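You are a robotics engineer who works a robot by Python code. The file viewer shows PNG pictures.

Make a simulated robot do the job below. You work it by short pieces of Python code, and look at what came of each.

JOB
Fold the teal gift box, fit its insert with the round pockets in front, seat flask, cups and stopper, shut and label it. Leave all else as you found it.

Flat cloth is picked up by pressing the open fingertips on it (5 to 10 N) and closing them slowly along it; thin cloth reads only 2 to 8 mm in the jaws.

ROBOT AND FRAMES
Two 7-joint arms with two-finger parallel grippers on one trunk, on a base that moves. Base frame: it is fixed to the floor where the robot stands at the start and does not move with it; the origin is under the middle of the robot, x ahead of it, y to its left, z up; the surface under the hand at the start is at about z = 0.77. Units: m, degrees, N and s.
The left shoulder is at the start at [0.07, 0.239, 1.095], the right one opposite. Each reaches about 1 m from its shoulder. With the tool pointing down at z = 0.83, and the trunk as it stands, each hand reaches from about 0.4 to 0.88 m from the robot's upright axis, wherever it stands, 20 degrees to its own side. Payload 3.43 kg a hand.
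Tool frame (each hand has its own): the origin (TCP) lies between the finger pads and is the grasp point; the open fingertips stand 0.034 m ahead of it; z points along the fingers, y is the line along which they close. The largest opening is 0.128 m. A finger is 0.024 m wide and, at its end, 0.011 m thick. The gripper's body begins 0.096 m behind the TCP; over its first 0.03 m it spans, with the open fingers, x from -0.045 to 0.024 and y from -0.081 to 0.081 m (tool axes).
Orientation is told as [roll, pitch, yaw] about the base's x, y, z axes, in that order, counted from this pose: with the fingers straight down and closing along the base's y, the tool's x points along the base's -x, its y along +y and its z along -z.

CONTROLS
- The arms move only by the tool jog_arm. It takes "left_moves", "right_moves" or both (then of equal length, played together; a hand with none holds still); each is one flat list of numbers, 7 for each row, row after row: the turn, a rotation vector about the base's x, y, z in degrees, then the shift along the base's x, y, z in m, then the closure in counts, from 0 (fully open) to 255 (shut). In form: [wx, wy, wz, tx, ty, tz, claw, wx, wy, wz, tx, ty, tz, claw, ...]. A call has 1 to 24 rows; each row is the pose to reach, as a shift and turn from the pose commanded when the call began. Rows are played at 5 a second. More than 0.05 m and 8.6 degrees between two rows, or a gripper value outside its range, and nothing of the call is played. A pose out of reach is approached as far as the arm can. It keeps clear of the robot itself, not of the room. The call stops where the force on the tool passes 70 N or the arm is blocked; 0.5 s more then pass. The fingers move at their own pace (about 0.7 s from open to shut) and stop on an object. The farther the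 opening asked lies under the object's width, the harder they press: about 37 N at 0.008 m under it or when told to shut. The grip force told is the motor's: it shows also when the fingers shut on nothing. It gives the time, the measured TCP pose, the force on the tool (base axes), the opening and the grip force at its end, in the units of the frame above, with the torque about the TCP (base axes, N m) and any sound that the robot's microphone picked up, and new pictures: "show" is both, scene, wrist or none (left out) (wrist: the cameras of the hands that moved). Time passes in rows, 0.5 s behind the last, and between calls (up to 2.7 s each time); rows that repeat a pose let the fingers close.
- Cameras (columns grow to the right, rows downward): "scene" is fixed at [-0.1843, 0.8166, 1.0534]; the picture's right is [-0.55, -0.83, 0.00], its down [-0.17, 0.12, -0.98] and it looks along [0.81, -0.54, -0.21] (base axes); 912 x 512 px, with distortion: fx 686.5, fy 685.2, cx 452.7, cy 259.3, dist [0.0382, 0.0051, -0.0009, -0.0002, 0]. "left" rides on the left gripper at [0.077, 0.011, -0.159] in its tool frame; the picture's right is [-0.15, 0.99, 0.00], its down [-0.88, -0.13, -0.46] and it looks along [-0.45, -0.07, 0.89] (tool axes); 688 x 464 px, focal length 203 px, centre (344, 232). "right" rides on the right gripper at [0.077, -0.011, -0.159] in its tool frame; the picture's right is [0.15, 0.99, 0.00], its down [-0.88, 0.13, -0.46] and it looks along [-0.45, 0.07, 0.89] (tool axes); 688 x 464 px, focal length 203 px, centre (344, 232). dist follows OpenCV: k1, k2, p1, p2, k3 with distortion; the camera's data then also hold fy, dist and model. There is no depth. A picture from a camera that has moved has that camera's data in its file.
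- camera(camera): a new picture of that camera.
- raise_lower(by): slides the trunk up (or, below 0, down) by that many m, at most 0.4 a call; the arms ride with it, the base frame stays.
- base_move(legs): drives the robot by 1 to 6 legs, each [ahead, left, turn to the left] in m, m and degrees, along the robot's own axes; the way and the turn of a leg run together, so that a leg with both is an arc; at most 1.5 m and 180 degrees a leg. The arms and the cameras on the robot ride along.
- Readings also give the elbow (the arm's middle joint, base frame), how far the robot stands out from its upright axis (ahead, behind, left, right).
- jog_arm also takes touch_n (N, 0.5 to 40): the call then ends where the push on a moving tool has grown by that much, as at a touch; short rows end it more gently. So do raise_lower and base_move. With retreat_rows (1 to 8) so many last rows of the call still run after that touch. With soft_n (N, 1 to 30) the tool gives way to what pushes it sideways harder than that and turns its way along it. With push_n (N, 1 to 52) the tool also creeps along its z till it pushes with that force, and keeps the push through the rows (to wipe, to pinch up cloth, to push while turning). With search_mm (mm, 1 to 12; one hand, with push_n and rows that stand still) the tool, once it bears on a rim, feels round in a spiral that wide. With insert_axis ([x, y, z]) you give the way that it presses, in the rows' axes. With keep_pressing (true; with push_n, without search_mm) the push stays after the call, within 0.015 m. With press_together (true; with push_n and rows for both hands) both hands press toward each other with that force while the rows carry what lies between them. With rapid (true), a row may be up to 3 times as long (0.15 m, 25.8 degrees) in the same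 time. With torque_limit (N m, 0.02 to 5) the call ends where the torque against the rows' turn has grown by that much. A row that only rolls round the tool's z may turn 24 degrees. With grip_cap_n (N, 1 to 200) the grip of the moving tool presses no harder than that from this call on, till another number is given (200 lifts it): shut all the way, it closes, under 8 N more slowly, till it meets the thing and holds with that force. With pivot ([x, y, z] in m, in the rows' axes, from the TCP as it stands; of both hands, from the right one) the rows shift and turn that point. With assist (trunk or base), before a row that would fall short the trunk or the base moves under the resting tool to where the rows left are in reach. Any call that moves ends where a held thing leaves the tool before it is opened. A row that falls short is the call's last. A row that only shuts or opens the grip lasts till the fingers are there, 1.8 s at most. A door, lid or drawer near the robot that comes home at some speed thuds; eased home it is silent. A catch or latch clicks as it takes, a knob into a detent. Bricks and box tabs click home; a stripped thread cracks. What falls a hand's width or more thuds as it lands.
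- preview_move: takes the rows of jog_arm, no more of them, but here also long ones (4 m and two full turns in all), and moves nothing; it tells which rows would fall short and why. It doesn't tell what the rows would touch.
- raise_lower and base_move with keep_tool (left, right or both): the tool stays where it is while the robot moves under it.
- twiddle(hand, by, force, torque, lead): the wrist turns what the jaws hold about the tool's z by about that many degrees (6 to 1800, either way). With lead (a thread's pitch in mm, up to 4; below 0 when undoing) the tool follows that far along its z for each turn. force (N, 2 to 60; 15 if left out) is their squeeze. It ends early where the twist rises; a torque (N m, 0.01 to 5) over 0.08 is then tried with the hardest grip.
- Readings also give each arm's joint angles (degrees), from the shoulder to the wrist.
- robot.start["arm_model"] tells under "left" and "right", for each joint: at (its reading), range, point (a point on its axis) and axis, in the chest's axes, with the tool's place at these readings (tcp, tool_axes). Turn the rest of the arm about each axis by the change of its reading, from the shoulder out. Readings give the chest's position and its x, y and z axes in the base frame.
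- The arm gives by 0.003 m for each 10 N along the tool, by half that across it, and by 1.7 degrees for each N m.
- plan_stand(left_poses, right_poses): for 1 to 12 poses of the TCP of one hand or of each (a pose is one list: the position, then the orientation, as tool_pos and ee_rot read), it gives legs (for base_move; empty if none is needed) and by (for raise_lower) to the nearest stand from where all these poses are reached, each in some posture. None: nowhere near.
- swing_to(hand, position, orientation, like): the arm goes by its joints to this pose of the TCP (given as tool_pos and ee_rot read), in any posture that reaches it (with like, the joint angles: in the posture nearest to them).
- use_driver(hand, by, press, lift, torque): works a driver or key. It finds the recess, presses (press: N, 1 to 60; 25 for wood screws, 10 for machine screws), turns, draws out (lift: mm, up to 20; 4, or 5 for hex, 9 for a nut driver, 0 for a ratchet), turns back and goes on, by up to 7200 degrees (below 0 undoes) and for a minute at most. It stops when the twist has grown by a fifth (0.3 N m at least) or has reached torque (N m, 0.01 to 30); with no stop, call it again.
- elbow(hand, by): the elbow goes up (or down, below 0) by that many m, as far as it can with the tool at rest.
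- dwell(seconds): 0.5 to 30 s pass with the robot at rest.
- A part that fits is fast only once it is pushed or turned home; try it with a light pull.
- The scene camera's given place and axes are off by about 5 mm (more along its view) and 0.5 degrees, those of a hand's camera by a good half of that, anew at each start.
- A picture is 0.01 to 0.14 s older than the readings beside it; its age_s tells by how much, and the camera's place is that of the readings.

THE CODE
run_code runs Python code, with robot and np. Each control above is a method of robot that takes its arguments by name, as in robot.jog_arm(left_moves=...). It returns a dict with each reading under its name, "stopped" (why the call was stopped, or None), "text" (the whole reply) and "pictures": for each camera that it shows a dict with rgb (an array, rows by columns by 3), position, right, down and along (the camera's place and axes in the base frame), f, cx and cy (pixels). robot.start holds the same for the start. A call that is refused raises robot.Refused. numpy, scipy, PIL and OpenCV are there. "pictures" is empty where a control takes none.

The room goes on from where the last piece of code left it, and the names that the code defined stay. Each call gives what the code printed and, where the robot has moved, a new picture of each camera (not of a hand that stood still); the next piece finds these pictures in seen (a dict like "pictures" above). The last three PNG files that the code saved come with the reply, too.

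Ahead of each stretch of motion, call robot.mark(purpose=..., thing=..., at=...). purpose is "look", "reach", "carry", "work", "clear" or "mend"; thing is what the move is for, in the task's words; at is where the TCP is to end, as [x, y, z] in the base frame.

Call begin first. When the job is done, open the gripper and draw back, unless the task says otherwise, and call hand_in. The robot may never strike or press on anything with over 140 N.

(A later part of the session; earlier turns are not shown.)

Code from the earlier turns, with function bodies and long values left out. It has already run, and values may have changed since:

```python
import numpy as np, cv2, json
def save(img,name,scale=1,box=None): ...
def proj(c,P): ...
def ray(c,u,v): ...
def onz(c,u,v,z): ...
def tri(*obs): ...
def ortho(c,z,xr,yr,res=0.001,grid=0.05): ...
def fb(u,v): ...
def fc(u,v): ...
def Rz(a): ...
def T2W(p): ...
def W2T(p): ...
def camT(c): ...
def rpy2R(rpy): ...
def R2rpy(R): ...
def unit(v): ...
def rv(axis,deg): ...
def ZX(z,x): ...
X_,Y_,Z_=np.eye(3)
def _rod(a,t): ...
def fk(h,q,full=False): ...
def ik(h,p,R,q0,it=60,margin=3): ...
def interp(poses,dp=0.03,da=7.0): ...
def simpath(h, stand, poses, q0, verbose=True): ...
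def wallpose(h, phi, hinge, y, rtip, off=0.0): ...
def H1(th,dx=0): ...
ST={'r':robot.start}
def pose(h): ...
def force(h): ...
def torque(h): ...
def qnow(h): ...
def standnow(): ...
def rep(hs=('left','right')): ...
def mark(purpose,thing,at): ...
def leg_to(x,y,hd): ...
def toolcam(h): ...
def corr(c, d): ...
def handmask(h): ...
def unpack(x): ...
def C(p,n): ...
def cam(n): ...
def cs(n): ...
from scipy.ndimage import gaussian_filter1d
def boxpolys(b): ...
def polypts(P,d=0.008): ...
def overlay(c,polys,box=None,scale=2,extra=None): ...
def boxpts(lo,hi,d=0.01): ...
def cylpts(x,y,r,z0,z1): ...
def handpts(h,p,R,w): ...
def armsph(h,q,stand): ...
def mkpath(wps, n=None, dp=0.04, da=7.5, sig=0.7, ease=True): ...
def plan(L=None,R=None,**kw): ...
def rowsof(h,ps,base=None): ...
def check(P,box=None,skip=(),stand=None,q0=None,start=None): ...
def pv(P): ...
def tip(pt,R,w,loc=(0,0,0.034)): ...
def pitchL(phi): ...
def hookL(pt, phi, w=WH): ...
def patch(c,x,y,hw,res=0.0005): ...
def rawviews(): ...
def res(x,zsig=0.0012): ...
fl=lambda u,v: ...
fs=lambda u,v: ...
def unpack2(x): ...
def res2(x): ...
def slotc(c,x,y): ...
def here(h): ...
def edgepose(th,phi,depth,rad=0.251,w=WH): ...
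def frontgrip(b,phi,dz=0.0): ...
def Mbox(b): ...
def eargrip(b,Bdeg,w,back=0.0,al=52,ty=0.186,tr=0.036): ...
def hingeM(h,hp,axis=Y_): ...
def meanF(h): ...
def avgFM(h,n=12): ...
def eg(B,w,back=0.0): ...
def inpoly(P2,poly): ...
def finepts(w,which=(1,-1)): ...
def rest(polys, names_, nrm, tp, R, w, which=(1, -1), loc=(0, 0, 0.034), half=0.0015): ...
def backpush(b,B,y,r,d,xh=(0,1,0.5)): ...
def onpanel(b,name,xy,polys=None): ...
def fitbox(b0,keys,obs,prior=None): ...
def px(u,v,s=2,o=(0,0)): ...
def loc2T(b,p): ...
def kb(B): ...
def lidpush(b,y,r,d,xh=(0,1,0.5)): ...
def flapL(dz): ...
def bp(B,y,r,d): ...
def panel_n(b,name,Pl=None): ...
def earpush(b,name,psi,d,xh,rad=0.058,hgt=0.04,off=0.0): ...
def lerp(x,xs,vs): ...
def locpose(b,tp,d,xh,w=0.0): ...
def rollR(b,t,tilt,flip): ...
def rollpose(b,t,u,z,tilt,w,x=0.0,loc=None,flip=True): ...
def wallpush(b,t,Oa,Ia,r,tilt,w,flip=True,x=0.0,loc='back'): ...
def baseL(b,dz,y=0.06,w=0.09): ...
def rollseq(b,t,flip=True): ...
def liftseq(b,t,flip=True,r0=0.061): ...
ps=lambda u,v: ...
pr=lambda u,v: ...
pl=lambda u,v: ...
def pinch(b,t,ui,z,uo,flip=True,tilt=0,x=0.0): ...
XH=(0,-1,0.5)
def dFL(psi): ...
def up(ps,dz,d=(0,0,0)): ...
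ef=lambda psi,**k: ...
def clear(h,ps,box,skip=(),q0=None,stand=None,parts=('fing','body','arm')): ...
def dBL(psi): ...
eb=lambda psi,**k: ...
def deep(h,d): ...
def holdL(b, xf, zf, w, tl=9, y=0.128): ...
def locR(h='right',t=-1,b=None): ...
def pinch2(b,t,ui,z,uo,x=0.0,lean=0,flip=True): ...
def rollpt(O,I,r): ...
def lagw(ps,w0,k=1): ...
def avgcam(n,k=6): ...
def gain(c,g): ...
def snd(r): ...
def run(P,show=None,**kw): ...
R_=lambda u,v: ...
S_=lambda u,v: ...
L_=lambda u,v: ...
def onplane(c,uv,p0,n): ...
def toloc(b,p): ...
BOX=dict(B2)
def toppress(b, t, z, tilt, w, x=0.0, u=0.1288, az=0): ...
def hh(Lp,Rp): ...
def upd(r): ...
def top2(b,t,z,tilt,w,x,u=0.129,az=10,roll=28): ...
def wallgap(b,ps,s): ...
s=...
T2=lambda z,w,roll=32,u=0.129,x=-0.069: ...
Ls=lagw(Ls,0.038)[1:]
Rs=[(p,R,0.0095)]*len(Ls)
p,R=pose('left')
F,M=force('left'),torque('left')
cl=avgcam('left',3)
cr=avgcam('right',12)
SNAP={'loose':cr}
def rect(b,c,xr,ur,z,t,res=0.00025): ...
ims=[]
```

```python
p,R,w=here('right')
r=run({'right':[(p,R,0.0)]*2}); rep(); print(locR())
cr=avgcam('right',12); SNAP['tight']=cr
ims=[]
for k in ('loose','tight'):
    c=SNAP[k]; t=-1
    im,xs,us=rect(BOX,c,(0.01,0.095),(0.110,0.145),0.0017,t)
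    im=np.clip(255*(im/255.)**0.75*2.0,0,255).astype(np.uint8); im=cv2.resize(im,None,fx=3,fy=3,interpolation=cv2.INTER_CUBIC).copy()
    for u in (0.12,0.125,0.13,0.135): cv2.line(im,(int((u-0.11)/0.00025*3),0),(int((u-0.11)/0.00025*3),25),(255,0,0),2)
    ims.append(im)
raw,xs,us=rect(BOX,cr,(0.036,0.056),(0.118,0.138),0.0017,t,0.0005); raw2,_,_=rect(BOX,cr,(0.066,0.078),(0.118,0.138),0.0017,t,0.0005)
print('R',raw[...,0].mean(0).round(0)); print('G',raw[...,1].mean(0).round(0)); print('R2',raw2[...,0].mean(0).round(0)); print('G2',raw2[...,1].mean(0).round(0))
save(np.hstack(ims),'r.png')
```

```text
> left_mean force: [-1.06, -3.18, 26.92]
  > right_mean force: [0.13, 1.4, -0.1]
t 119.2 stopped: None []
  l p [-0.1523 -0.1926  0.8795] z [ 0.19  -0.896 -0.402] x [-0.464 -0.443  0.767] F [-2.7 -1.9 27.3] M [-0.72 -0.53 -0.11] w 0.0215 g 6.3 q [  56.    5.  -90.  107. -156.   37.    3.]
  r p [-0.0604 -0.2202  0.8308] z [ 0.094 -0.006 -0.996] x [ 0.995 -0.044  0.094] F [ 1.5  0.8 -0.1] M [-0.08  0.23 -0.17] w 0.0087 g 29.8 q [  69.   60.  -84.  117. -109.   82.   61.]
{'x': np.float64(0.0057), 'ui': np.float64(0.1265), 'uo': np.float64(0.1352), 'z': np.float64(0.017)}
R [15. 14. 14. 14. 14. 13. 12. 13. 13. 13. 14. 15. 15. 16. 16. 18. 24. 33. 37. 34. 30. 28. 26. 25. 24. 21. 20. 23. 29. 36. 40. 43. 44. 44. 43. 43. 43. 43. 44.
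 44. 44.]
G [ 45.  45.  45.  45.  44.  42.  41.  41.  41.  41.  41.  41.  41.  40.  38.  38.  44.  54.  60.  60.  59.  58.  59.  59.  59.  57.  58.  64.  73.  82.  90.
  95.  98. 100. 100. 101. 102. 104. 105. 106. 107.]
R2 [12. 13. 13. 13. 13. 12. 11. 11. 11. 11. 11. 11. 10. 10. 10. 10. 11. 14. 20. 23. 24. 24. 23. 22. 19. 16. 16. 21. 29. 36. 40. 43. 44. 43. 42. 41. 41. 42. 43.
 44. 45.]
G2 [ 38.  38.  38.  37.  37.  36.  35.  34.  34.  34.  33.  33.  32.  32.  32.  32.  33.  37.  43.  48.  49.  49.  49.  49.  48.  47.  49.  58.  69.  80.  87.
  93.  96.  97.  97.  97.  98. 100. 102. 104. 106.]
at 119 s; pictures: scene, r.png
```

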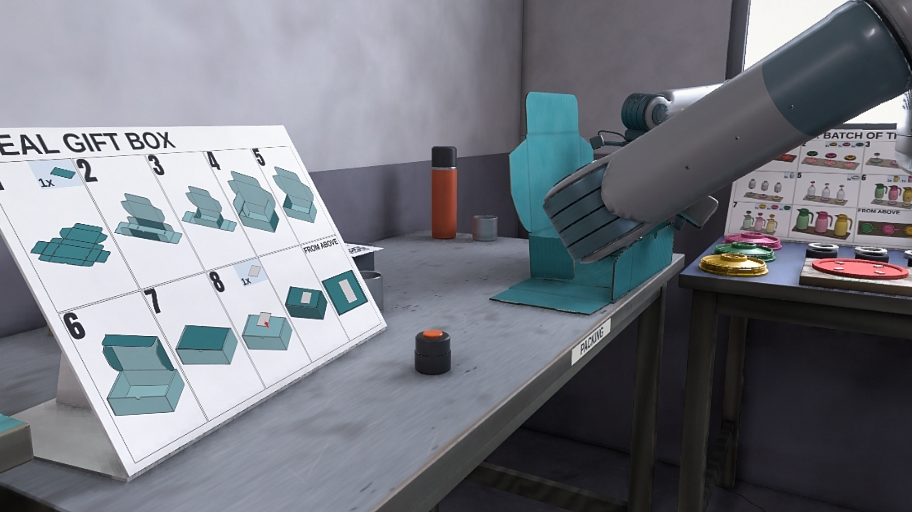

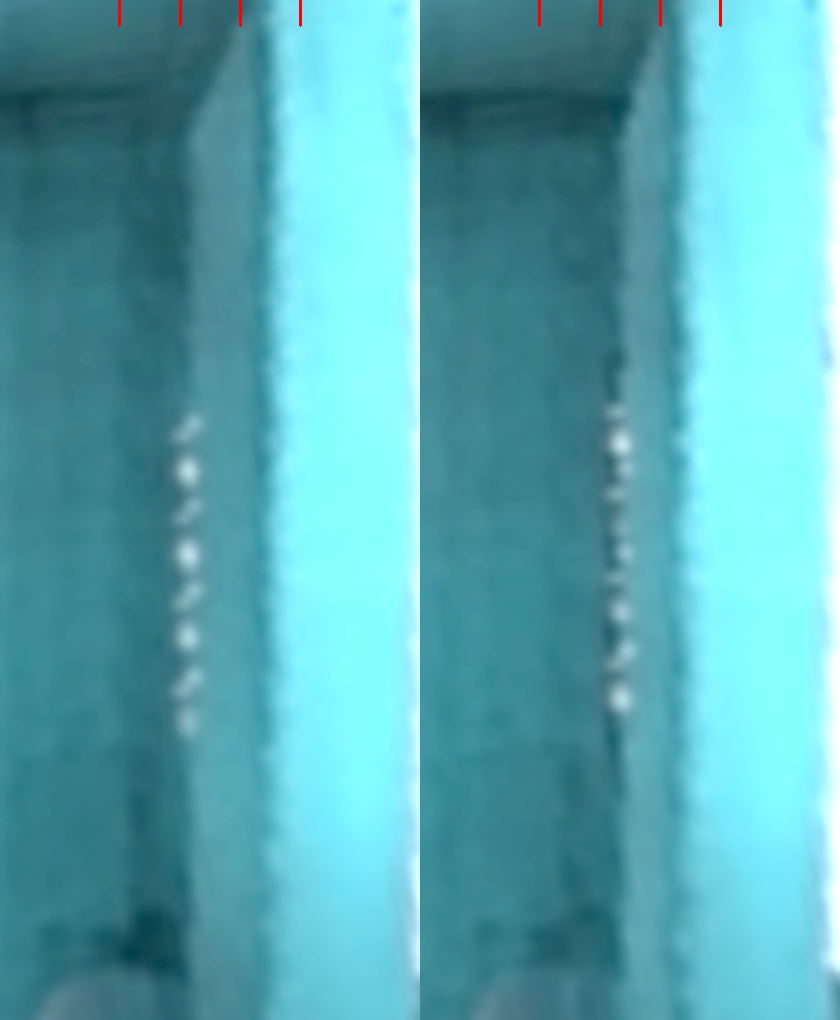

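```python
BOX.update(F=90,B=85,FL=0,BL=89)
ef=lambda psi,**k: earpush(BOX,'FL',psi,dFL(psi),XH,**{'rad':0.06,**k})[0]
a0=ef(0,off=0.010)
wps=[T2(0.086,0.034),T2(0.10,0.034,u=0.12,x=-0.075),top2(BOX,-1,0.112,55,0.01,-0.10,u=0.04,az=12,roll=12)[0],locpose(BOX,(-0.125,0.10,0.09),(-0.2,0.65,0.73),XH,0.0),up(a0,0.015,(-0.008,0,0)),a0]
p,R,w=here('left')
P={'left':[T2(0.075,0.028)]+mkpath([T2(0.075,0.028)]+wps,sig=0.4)}
pr_,Rr,_=here('right'); P['right']=[(pr_-Z_*min(0.007,0.002*(i+1)),Rr,0.0) for i in range(len(P['left']))]
qa=check(P,box=BOX,skip=('IR','OR','FR','BR'))
arc=[4,20,38,56,74,92,110,128,144,158,168]
PB={'left':[ef(a) for a in arc]}
qb=check(PB,box=[{**BOX,'FL':a} for a in arc],skip=('FL','IR','OR','FR','BR'),q0=qa)
```

```text
rows 12 ik {'left': array([0.   , 0.003]), 'right': array([0., 0.])} q {'left': array([  65.,   39.,  -89.,  131., -123.,   58.,    2.]), 'right': array([  68.,   60.,  -84.,  117., -110.,   81.,   61.])}
  near: l-fing-b_F 0.007@0, r-fing-b_base 0.008@3, r-fing-table 0.010@3, l-fing-b_FL 0.012@11, lbody-r-body 0.022@0, lfing-r-body 0.022@1, l-body-b_F 0.024@0, r-body-b_DR 0.024@3, r-body-b_lid 0.026@3, r-body-b_tuck 0.034@0
rows 11 ik {'left': array([0., 0.])} q {'left': array([  76.,   13.,  -92.,  105., -100.,   68.,   -4.])}
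  near: l-fing-b_F 0.010@10, r-fing-b_base 0.015@0, r-fing-table 0.017@0, l-fing-b_BL 0.022@6, r-body-b_DR 0.025@0, r-body-b_lid 0.026@0, l-fing-b_OL 0.033@1, r-body-b_tuck 0.034@0, l-fing-table 0.035@1
at 119 s; pictures: none, as the robot has not moved
```

```python
mark('reach','front left ear',a0[0])
r=run(P); rep(); print(pose('left')[0]-a0[0])
c1=cam('scene')
mark('work','front left ear',PB['left'][-1][0])
r=run(PB); rep()
CS={n:cam(n) for n in ['scene','left','right']}
b={**BOX,'FL':168}
save(overlay(c1,boxpolys(BOX),(470,160,710,340),5),'s0.png')
save(overlay(CS['scene'],boxpolys(b),(470,160,710,340),5),'s.png')
save(overlay(CS['left'],boxpolys(b),None,2),'l.png')
```

```text
off right [0.0027 0.0013 0.0069]
t 122.2 stopped: None []
  l p [-0.1608  0.1257  0.8497] z [ 0.125 -0.563 -0.817] x [-0.054 -0.826  0.561] F [ 0.3 -0.4  0.2] M [-0.03  0.01 -0.01] w 0.0 g 25.9 q [  68.   39.  -91.  132. -124.   56.    4.]
  r p [-0.0604 -0.2199  0.8307] z [ 0.094 -0.004 -0.996] x [ 0.995 -0.044  0.094] F [ 1.8 -1.7 16.2] M [-0.02 -0.16 -0.15] w 0.0087 g 30.3 q [  69.   60.  -83.  117. -109.   82.   61.]
[0.0012 0.0003 0.0009]
t 124.9 stopped: None []
  l p [-0.1099  0.0004  0.8513] z [-0.069 -0.35  -0.934] x [-0.05  -0.934  0.353] F [-0.9 -0.1  0.2] M [ 0.02 -0.01 -0.01] w 0.0 g 25.5 q [ 78.  14. -94. 106. -99.  66.  -2.]
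  r p [-0.0604 -0.22    0.8305] z [ 0.099 -0.004 -0.995] x [ 0.994 -0.042  0.099] F [ 0.2 -1.9 15.7] M [-0.06 -0.32 -0.1 ] w 0.0087 g 30.0 q [  69.   60.  -83.  117. -110.   82.   61.]
at 125 s; pictures: scene, left, s0.png, s.png, l.png
```

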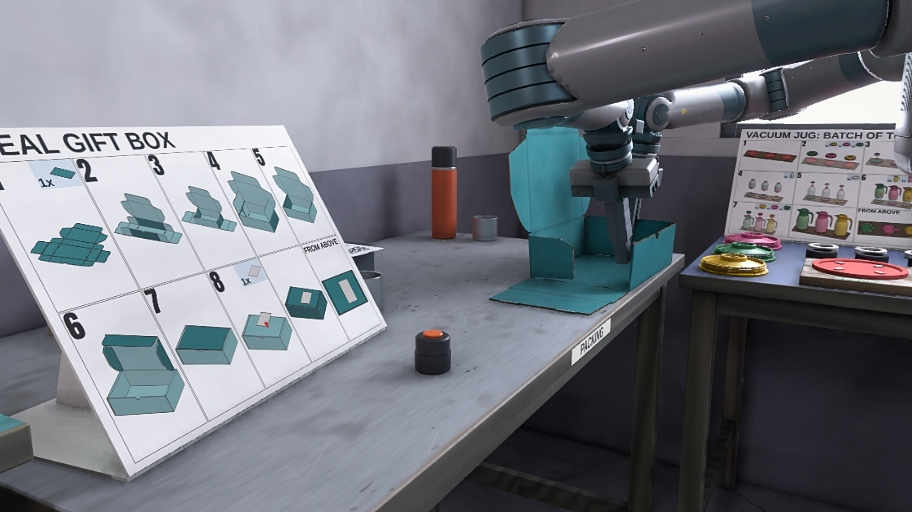

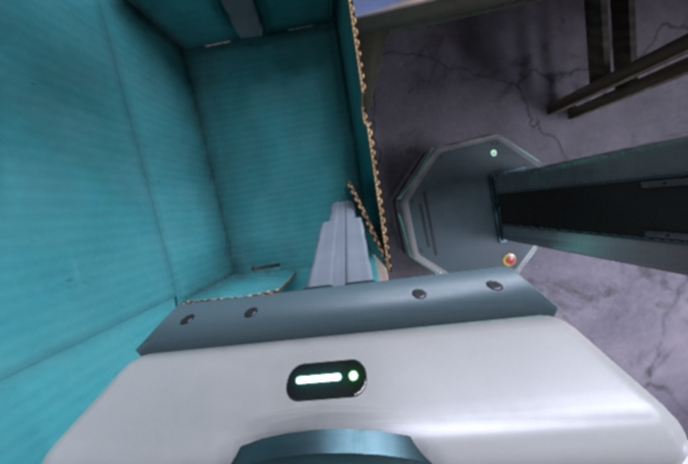

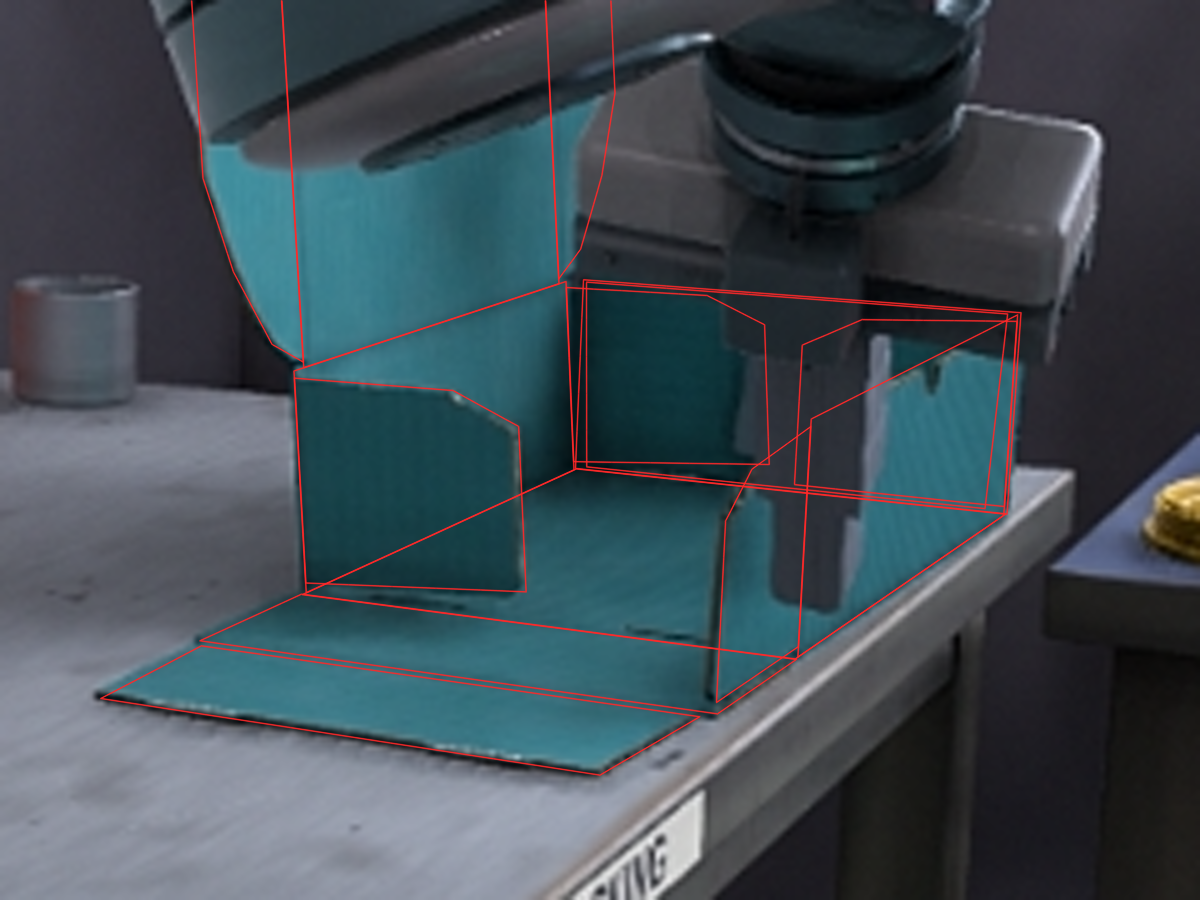

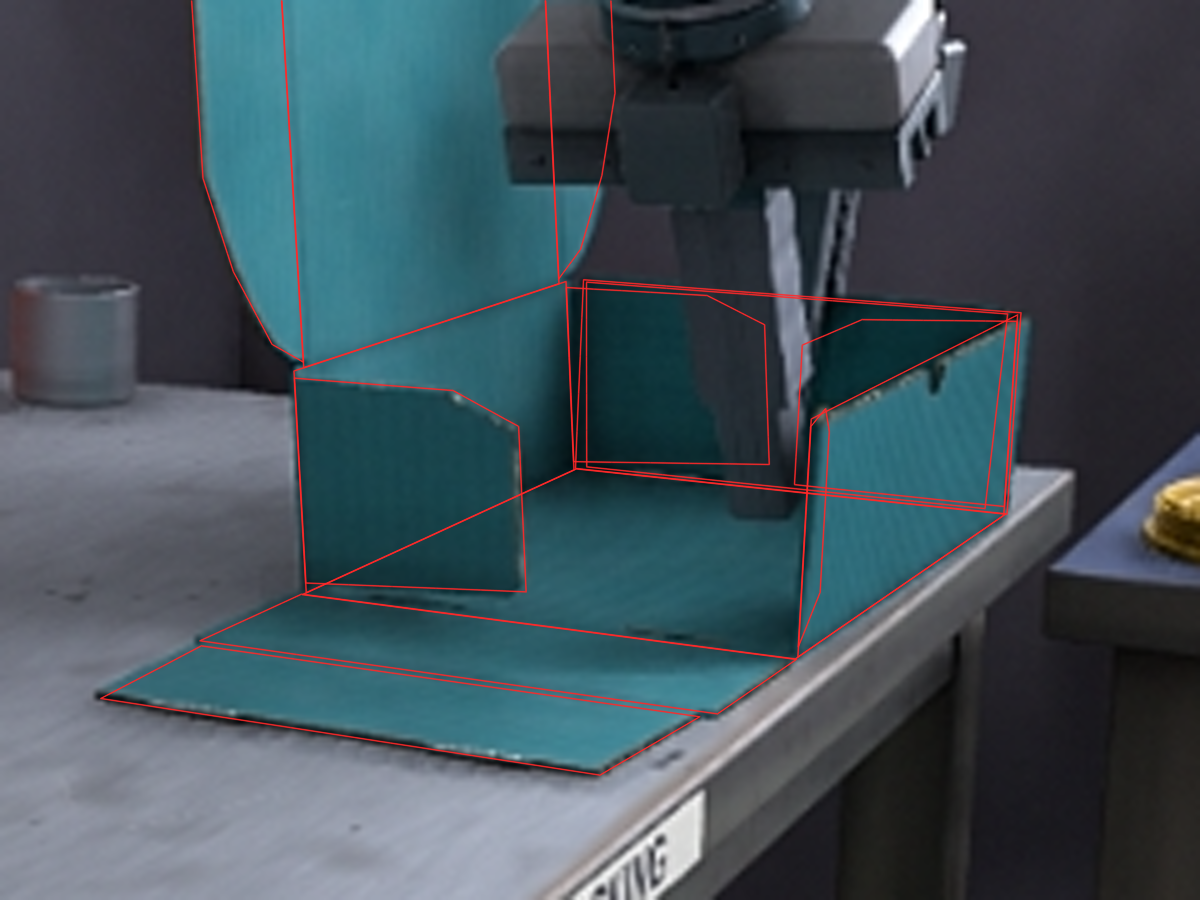

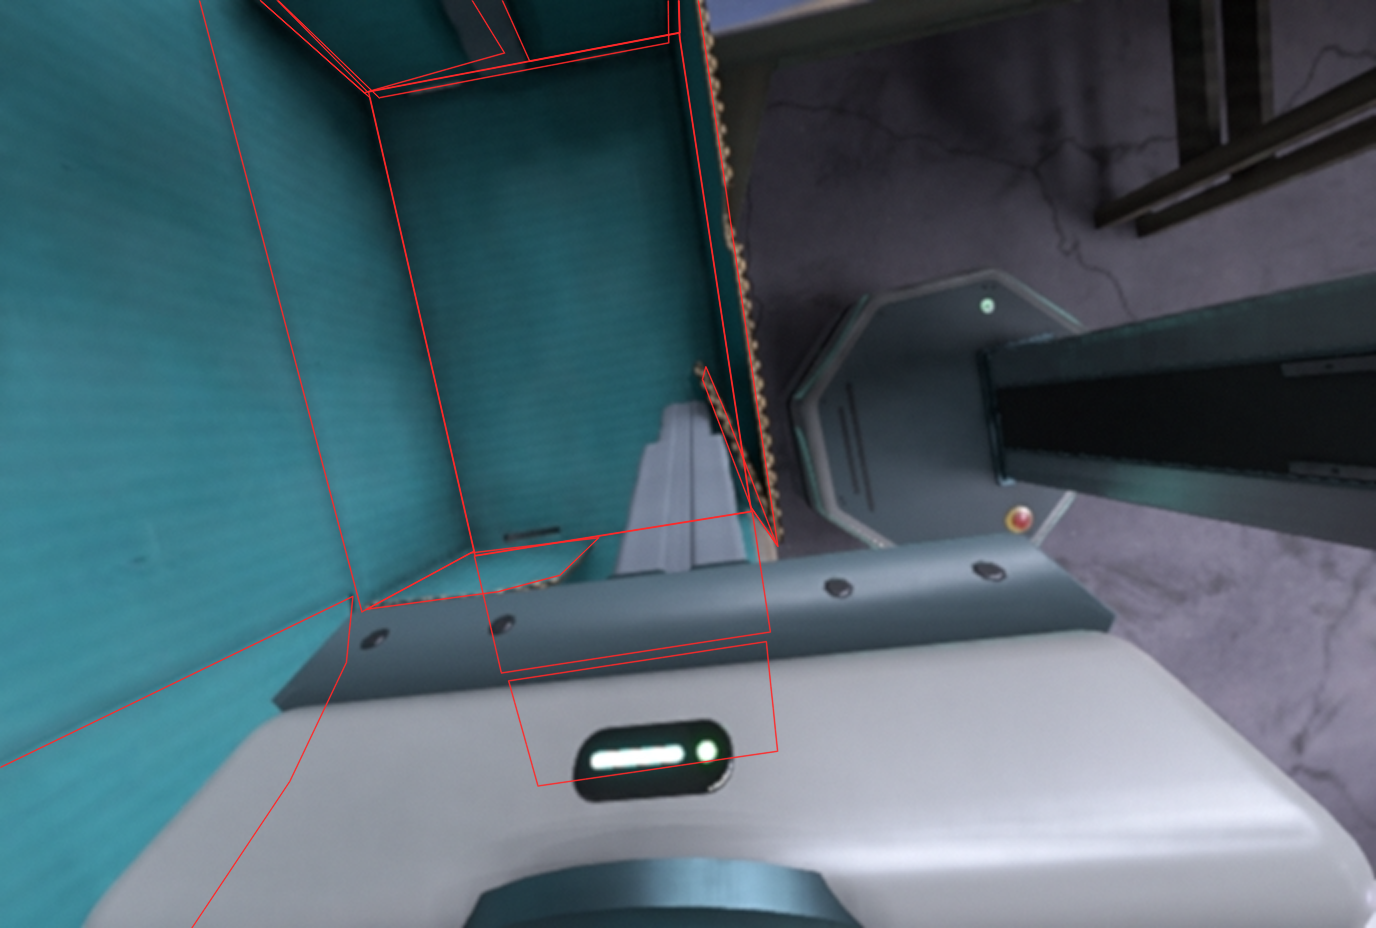

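```python
cl=avgcam('left',10); cs_=avgcam('scene',10); SNAP['l1']=cl; SNAP['s1']=cs_
save(gain(cl,2.0)['rgb'],'l.png',7,(170,0,370,80))
save(gain(cs_,1.6)['rgb'],'s.png',12,(575,205,685,275))
def topedge(c,b,xs,u=0.128,t=-1,zr=(0.074,0.090)):
    out=[]; zs=np.arange(zr[0],zr[1],0.0002)
    for x in xs:
        pr=0
        for dx in np.linspace(-0.006,0.006,7):
            G=np.array([loc2T(b,(x+dx,t*u,z)) for z in zs]); uv=proj(c,G).astype(np.float32)
            pr=pr+cv2.remap(c['rgb'].astype(np.float32),uv[None,:,0],uv[None,:,1],cv2.INTER_LINEAR)[0].mean(1)
        g=np.abs(np.gradient(gaussian_filter1d(pr,3))); i=np.argmax(g); w=np.clip(g-0.5*g[i],0,None); out.append(round(float((w*zs).sum()/w.sum()),4))
    return out
print(topedge(cs_,BOX,[0.07,0.06,-0.04,-0.055,-0.07]))
```

```text
[0.0817, 0.0819, 0.0821, 0.0821, 0.082]
at 125 s; pictures: l.png, s.png
```

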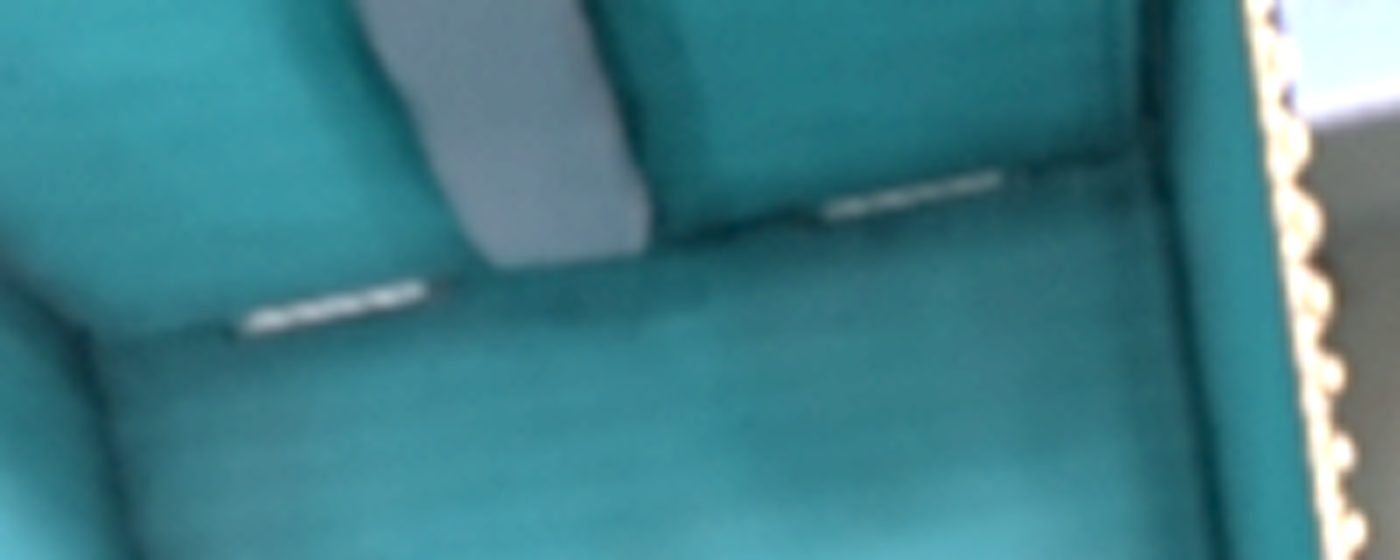

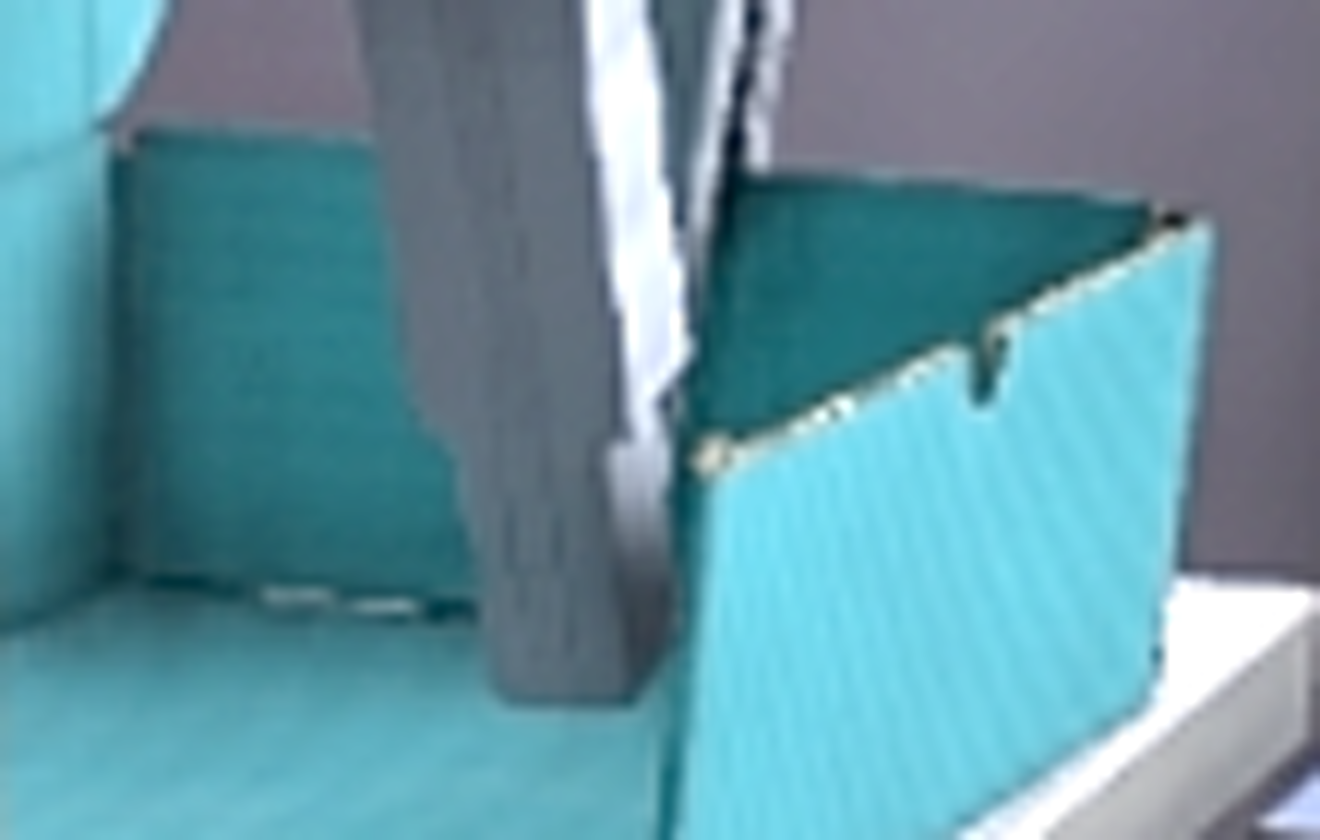

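```python
def rotabout(ps,c,Rm): return (c+Rm@(ps[0]-c),Rm@ps[1],ps[2])
base=here('right'); c=loc2T(BOX,(0.005,-0.131,0.045)); ex=Mbox(BOX)[0]@X_
Rs=[rotabout(base,c,rv(ex,-a)) for a in (1,2,3,3,3)]
mark('work','gift box inner side wall (press out)',Rs[-1][0])
r=run({'right':Rs}); rep(); print(locR())
cl=avgcam('left',6); cs_=avgcam('scene',6); cr=avgcam('right',6)
save(gain(cl,2.0)['rgb'],'l.png',7,(170,0,370,80))
save(gain(cs_,1.6)['rgb'],'s.png',12,(575,205,685,275))
save(gain(cr,1.6)['rgb'],'r.png',8,(290,90,410,230))
print(topedge(cs_,BOX,[0.07,0.06,-0.04,-0.055,-0.07]))
```

```text
off right [0.0027 0.0014 0.0064]
  > left_mean force: [0.37, 0.52, 0.99]
  > right_mean force: [3.56, -0.47, 13.92]
t 126.0 stopped: None []
  l p [-0.1096  0.0002  0.8512] z [-0.072 -0.35  -0.934] x [-0.048 -0.934  0.353] F [ 0.5 -0.1  1. ] M [0.   0.01 0.03] w 0.0 g 25.7 q [ 78.  14. -94. 106. -99.  66.  -2.]
  r p [-0.0605 -0.2197  0.8303] z [ 0.1   -0.018 -0.995] x [ 0.994 -0.041  0.101] F [ 3.1 -2.7 13.4] M [ 1.05 -0.35 -0.13] w 0.009 g 30.7 q [  69.   60.  -83.  118. -110.   83.   62.]
{'x': np.float64(0.0058), 'ui': np.float64(0.1262), 'uo': np.float64(0.1352), 'z': np.float64(0.0165)}
[0.0817, 0.0817, 0.0822, 0.0819, 0.0821]
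at 126 s; pictures: scene, l.png, s.png, r.png
```

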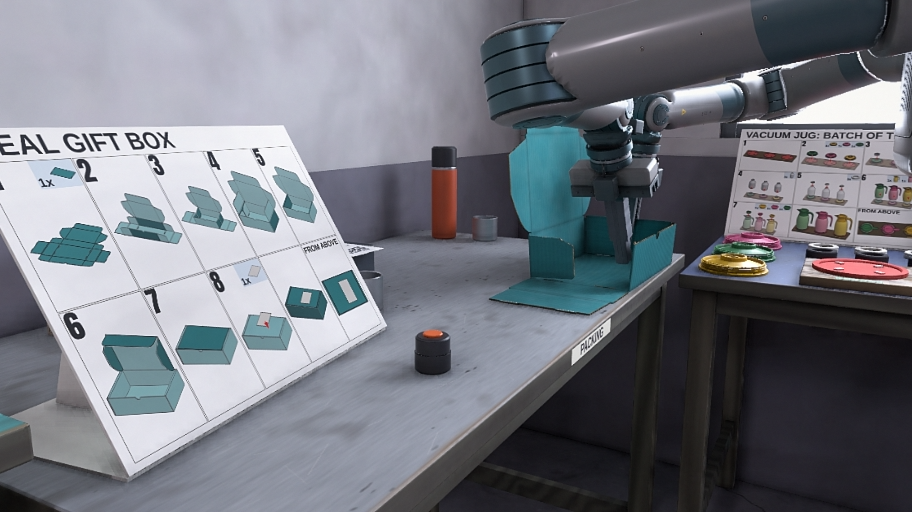

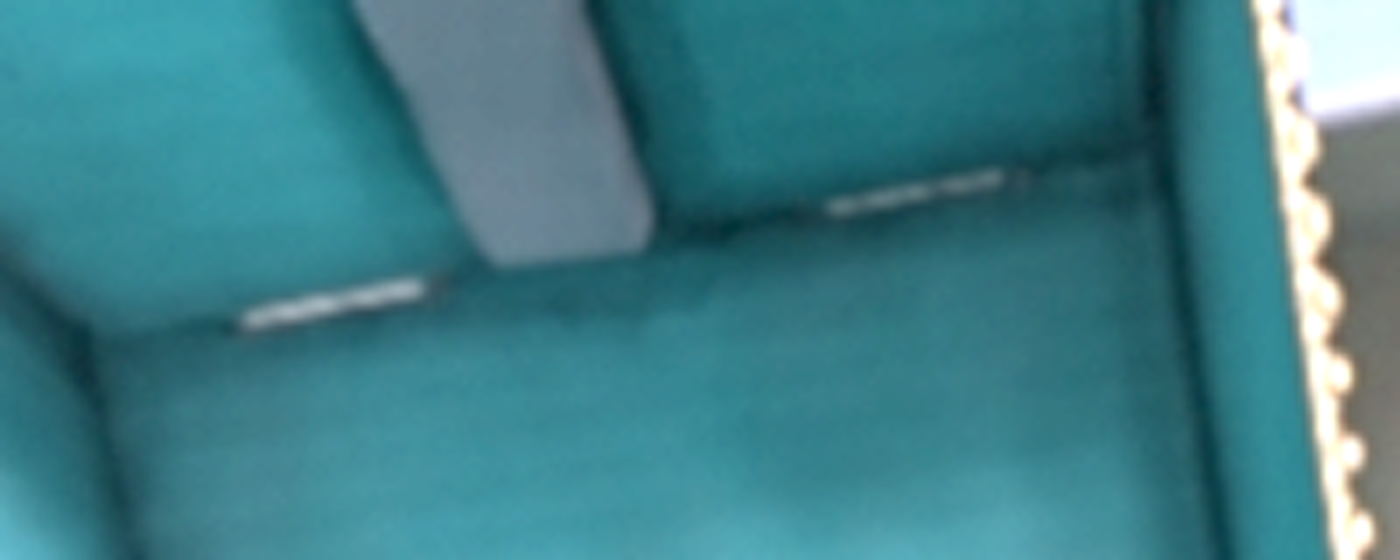

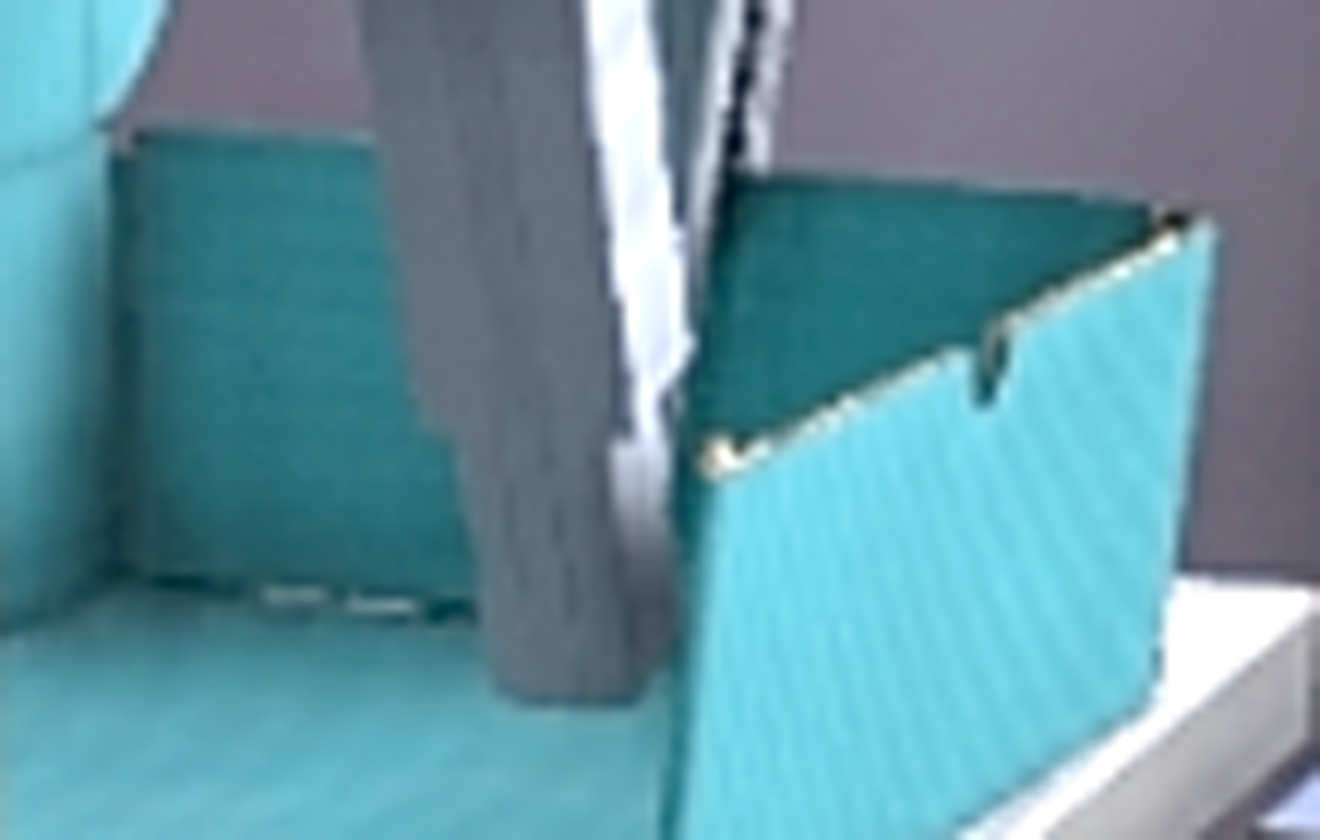

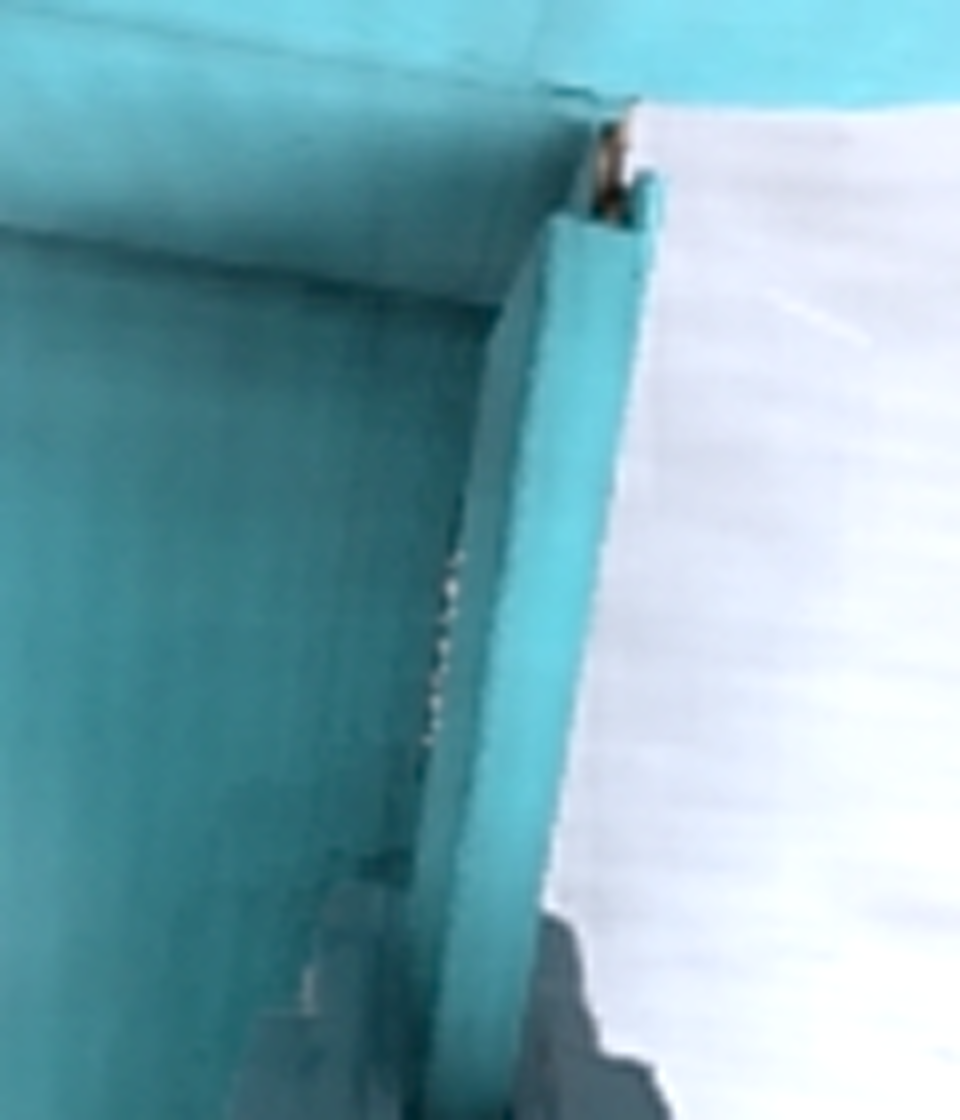

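```python
BOX.update(F=89,FL=86)
def kinkpose(b,Bd,dz=0.0,lean=15):
    k=toloc(b,onpanel({**b,'B':Bd},'BL',(0.159,0.19))); k[2]-=0.001
    return locpose(b,k+[0,0,dz],(-np.sin(np.radians(lean)),0.03,np.cos(np.radians(lean))),(0,-1,0),0.0)
back=[earpush(BOX,'FL',a,dFL(a),XH,rad=r_,hgt=hg)[0] for a,r_,hg in ((150,0.058,0.045),(125,0.056,0.052),(100,0.054,0.062))]
v=locpose(BOX,(-0.025,0.148,0.092),(-0.1,0.2,0.97),XH,0.0)
P=plan(L=back+[v,kinkpose(BOX,85,0.016),kinkpose(BOX,85,0.006)],sig=0.4)
check(P,box=BOX,skip=('FL','IR','OR','FR','BR'))
mark('reach','back left ear',P['left'][-1][0])
r=run(P); rep(['left'])
c1=cam('scene'); save(overlay(c1,boxpolys(BOX),(470,160,710,340),5),'s0.png')
save(overlay(cam('left'),boxpolys(BOX),(120,30,568,330),3),'l.png')
```

```text
rows 7 ik {'left': array([0., 0.])} q {'left': array([  89.,    8., -100.,  102., -108.,   79.,    2.])}
  near: l-fing-b_BL 0.005@6, l-fing-b_F 0.028@0, l-body-b_DL 0.028@6, l-body-b_lid 0.029@6, l-body-b_tuck 0.034@6
t 128.0 stopped: None []
  l p [-0.024   0.0417  0.8941] z [ 0.255 -0.041 -0.966] x [-0.05  -0.998  0.03 ] F [ 0.2  1.1 -0.2] M [-0.01 -0.   -0.04] w 0.0 g 26.1 q [  89.    9.  -99.  102. -108.   80.    3.]
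at 128 s; pictures: scene, left, s0.png, l.png
```

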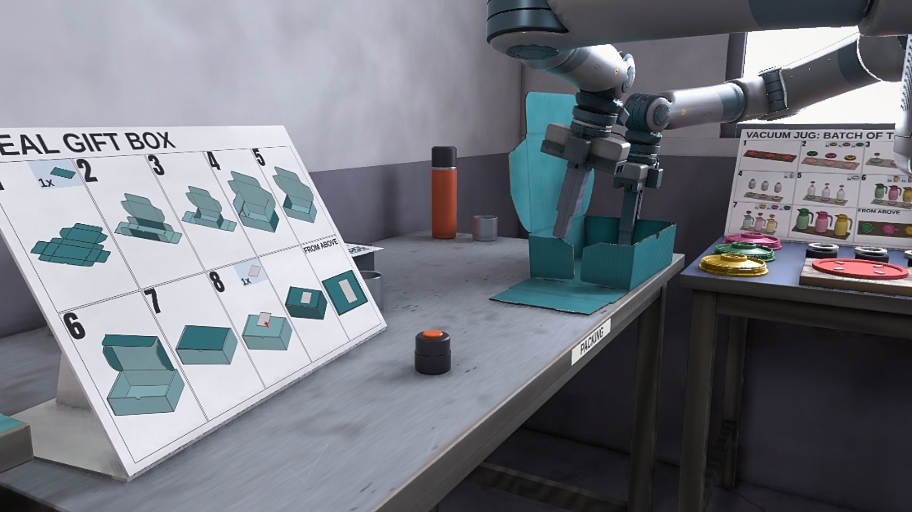

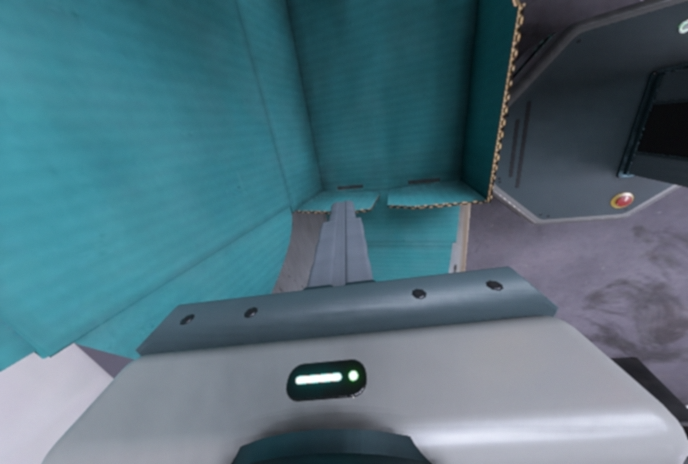

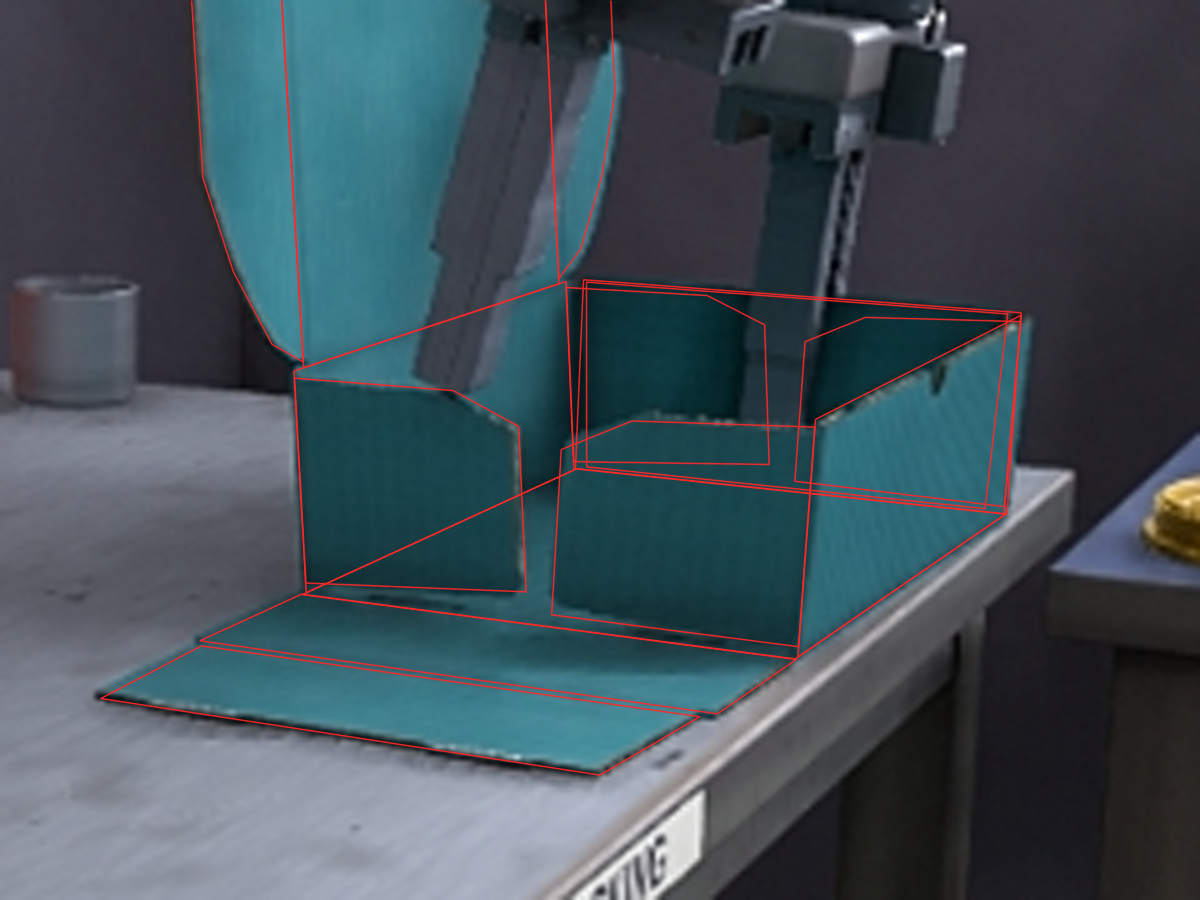

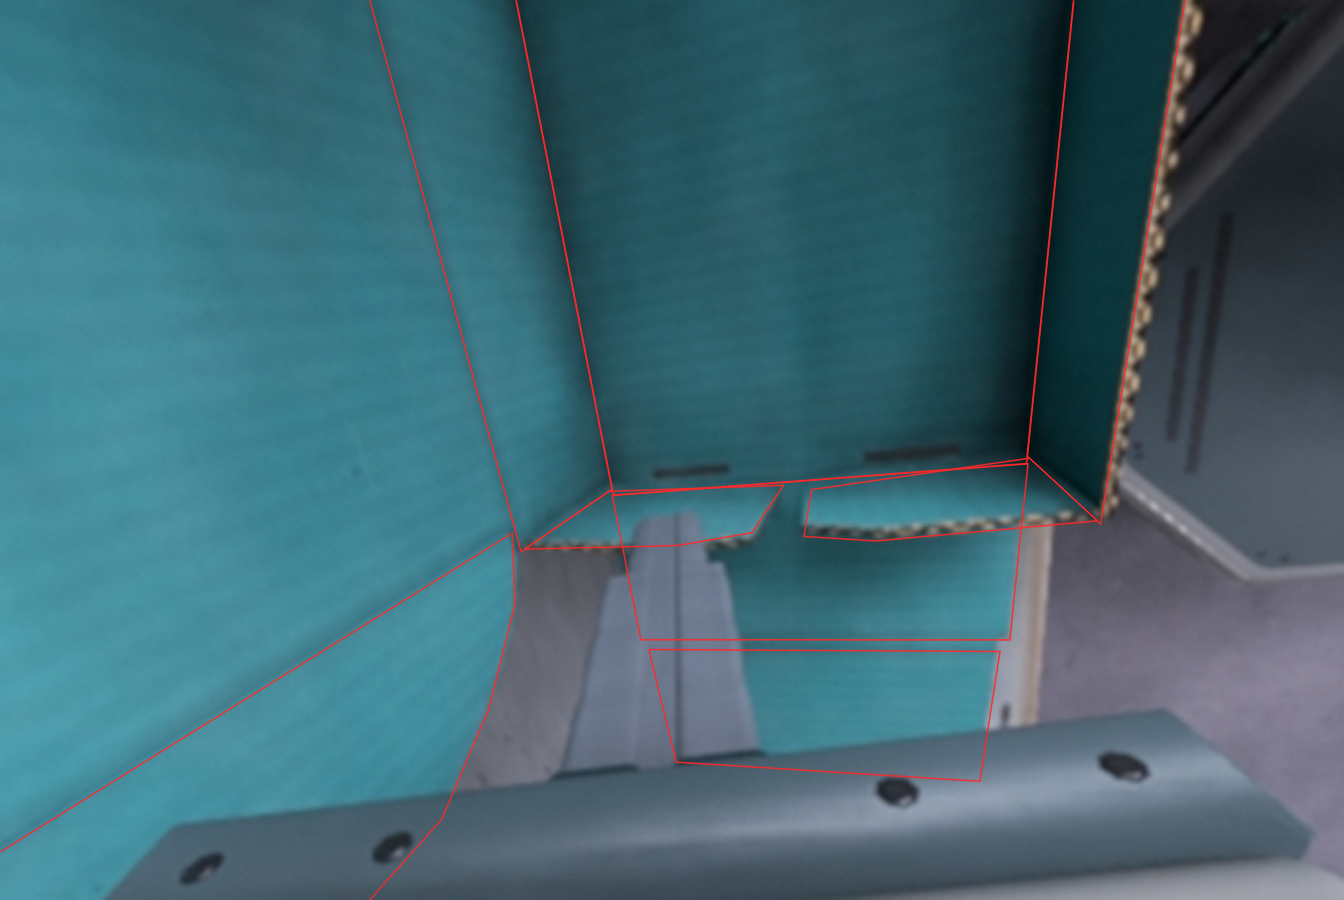

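```python
BOX.update(F=88,FL=89)
Ls=[kinkpose(BOX,a,dz) for a,dz in ((85,0.0),(86.5,-0.003),(88,-0.006),(89.5,-0.008),(91,-0.009),(91.5,-0.010))]
mark('work','back wall (stand upright)',Ls[-1][0])
r=run({'left':Ls},touch_n=30); rep()
p,R=pose('left'); print(toloc(BOX,p+R[:,2]*0.034))
b={**BOX,'B':90}
c1=avgcam('scene',4); save(overlay(c1,boxpolys(b),(470,80,710,340),4),'s0.png')
print(topedge(c1,BOX,[0.07,0.06,-0.04,-0.055,-0.07]))
cr=avgcam('right',3); save(gain(cr,1.6)['rgb'],'r.png',8,(290,90,410,230))
```

```text
off left [ 0.0021 -0.0024  0.0115]
t 129.6 stopped: None []
  l p [-0.0314  0.0402  0.8848] z [ 0.272 -0.042 -0.961] x [-0.05  -0.998  0.03 ] F [ 2.2 -0.7 24.9] M [ 0.04 -0.26  0.  ] w 0.0 g 25.4 q [  88.    9. -100.  104. -111.   80.    5.]
  r p [-0.0604 -0.22    0.8297] z [ 0.104 -0.017 -0.994] x [ 0.994 -0.042  0.105] F [ 1.9 -2.  11.6] M [ 1.1  -0.43 -0.04] w 0.009 g 30.5 q [  69.   60.  -84.  118. -110.   82.   62.]
[0.0289 0.1297 0.0721]
[0.0821, 0.0824, 0.0822, 0.082, 0.0817]
at 130 s; pictures: scene, left, s0.png, r.png
```

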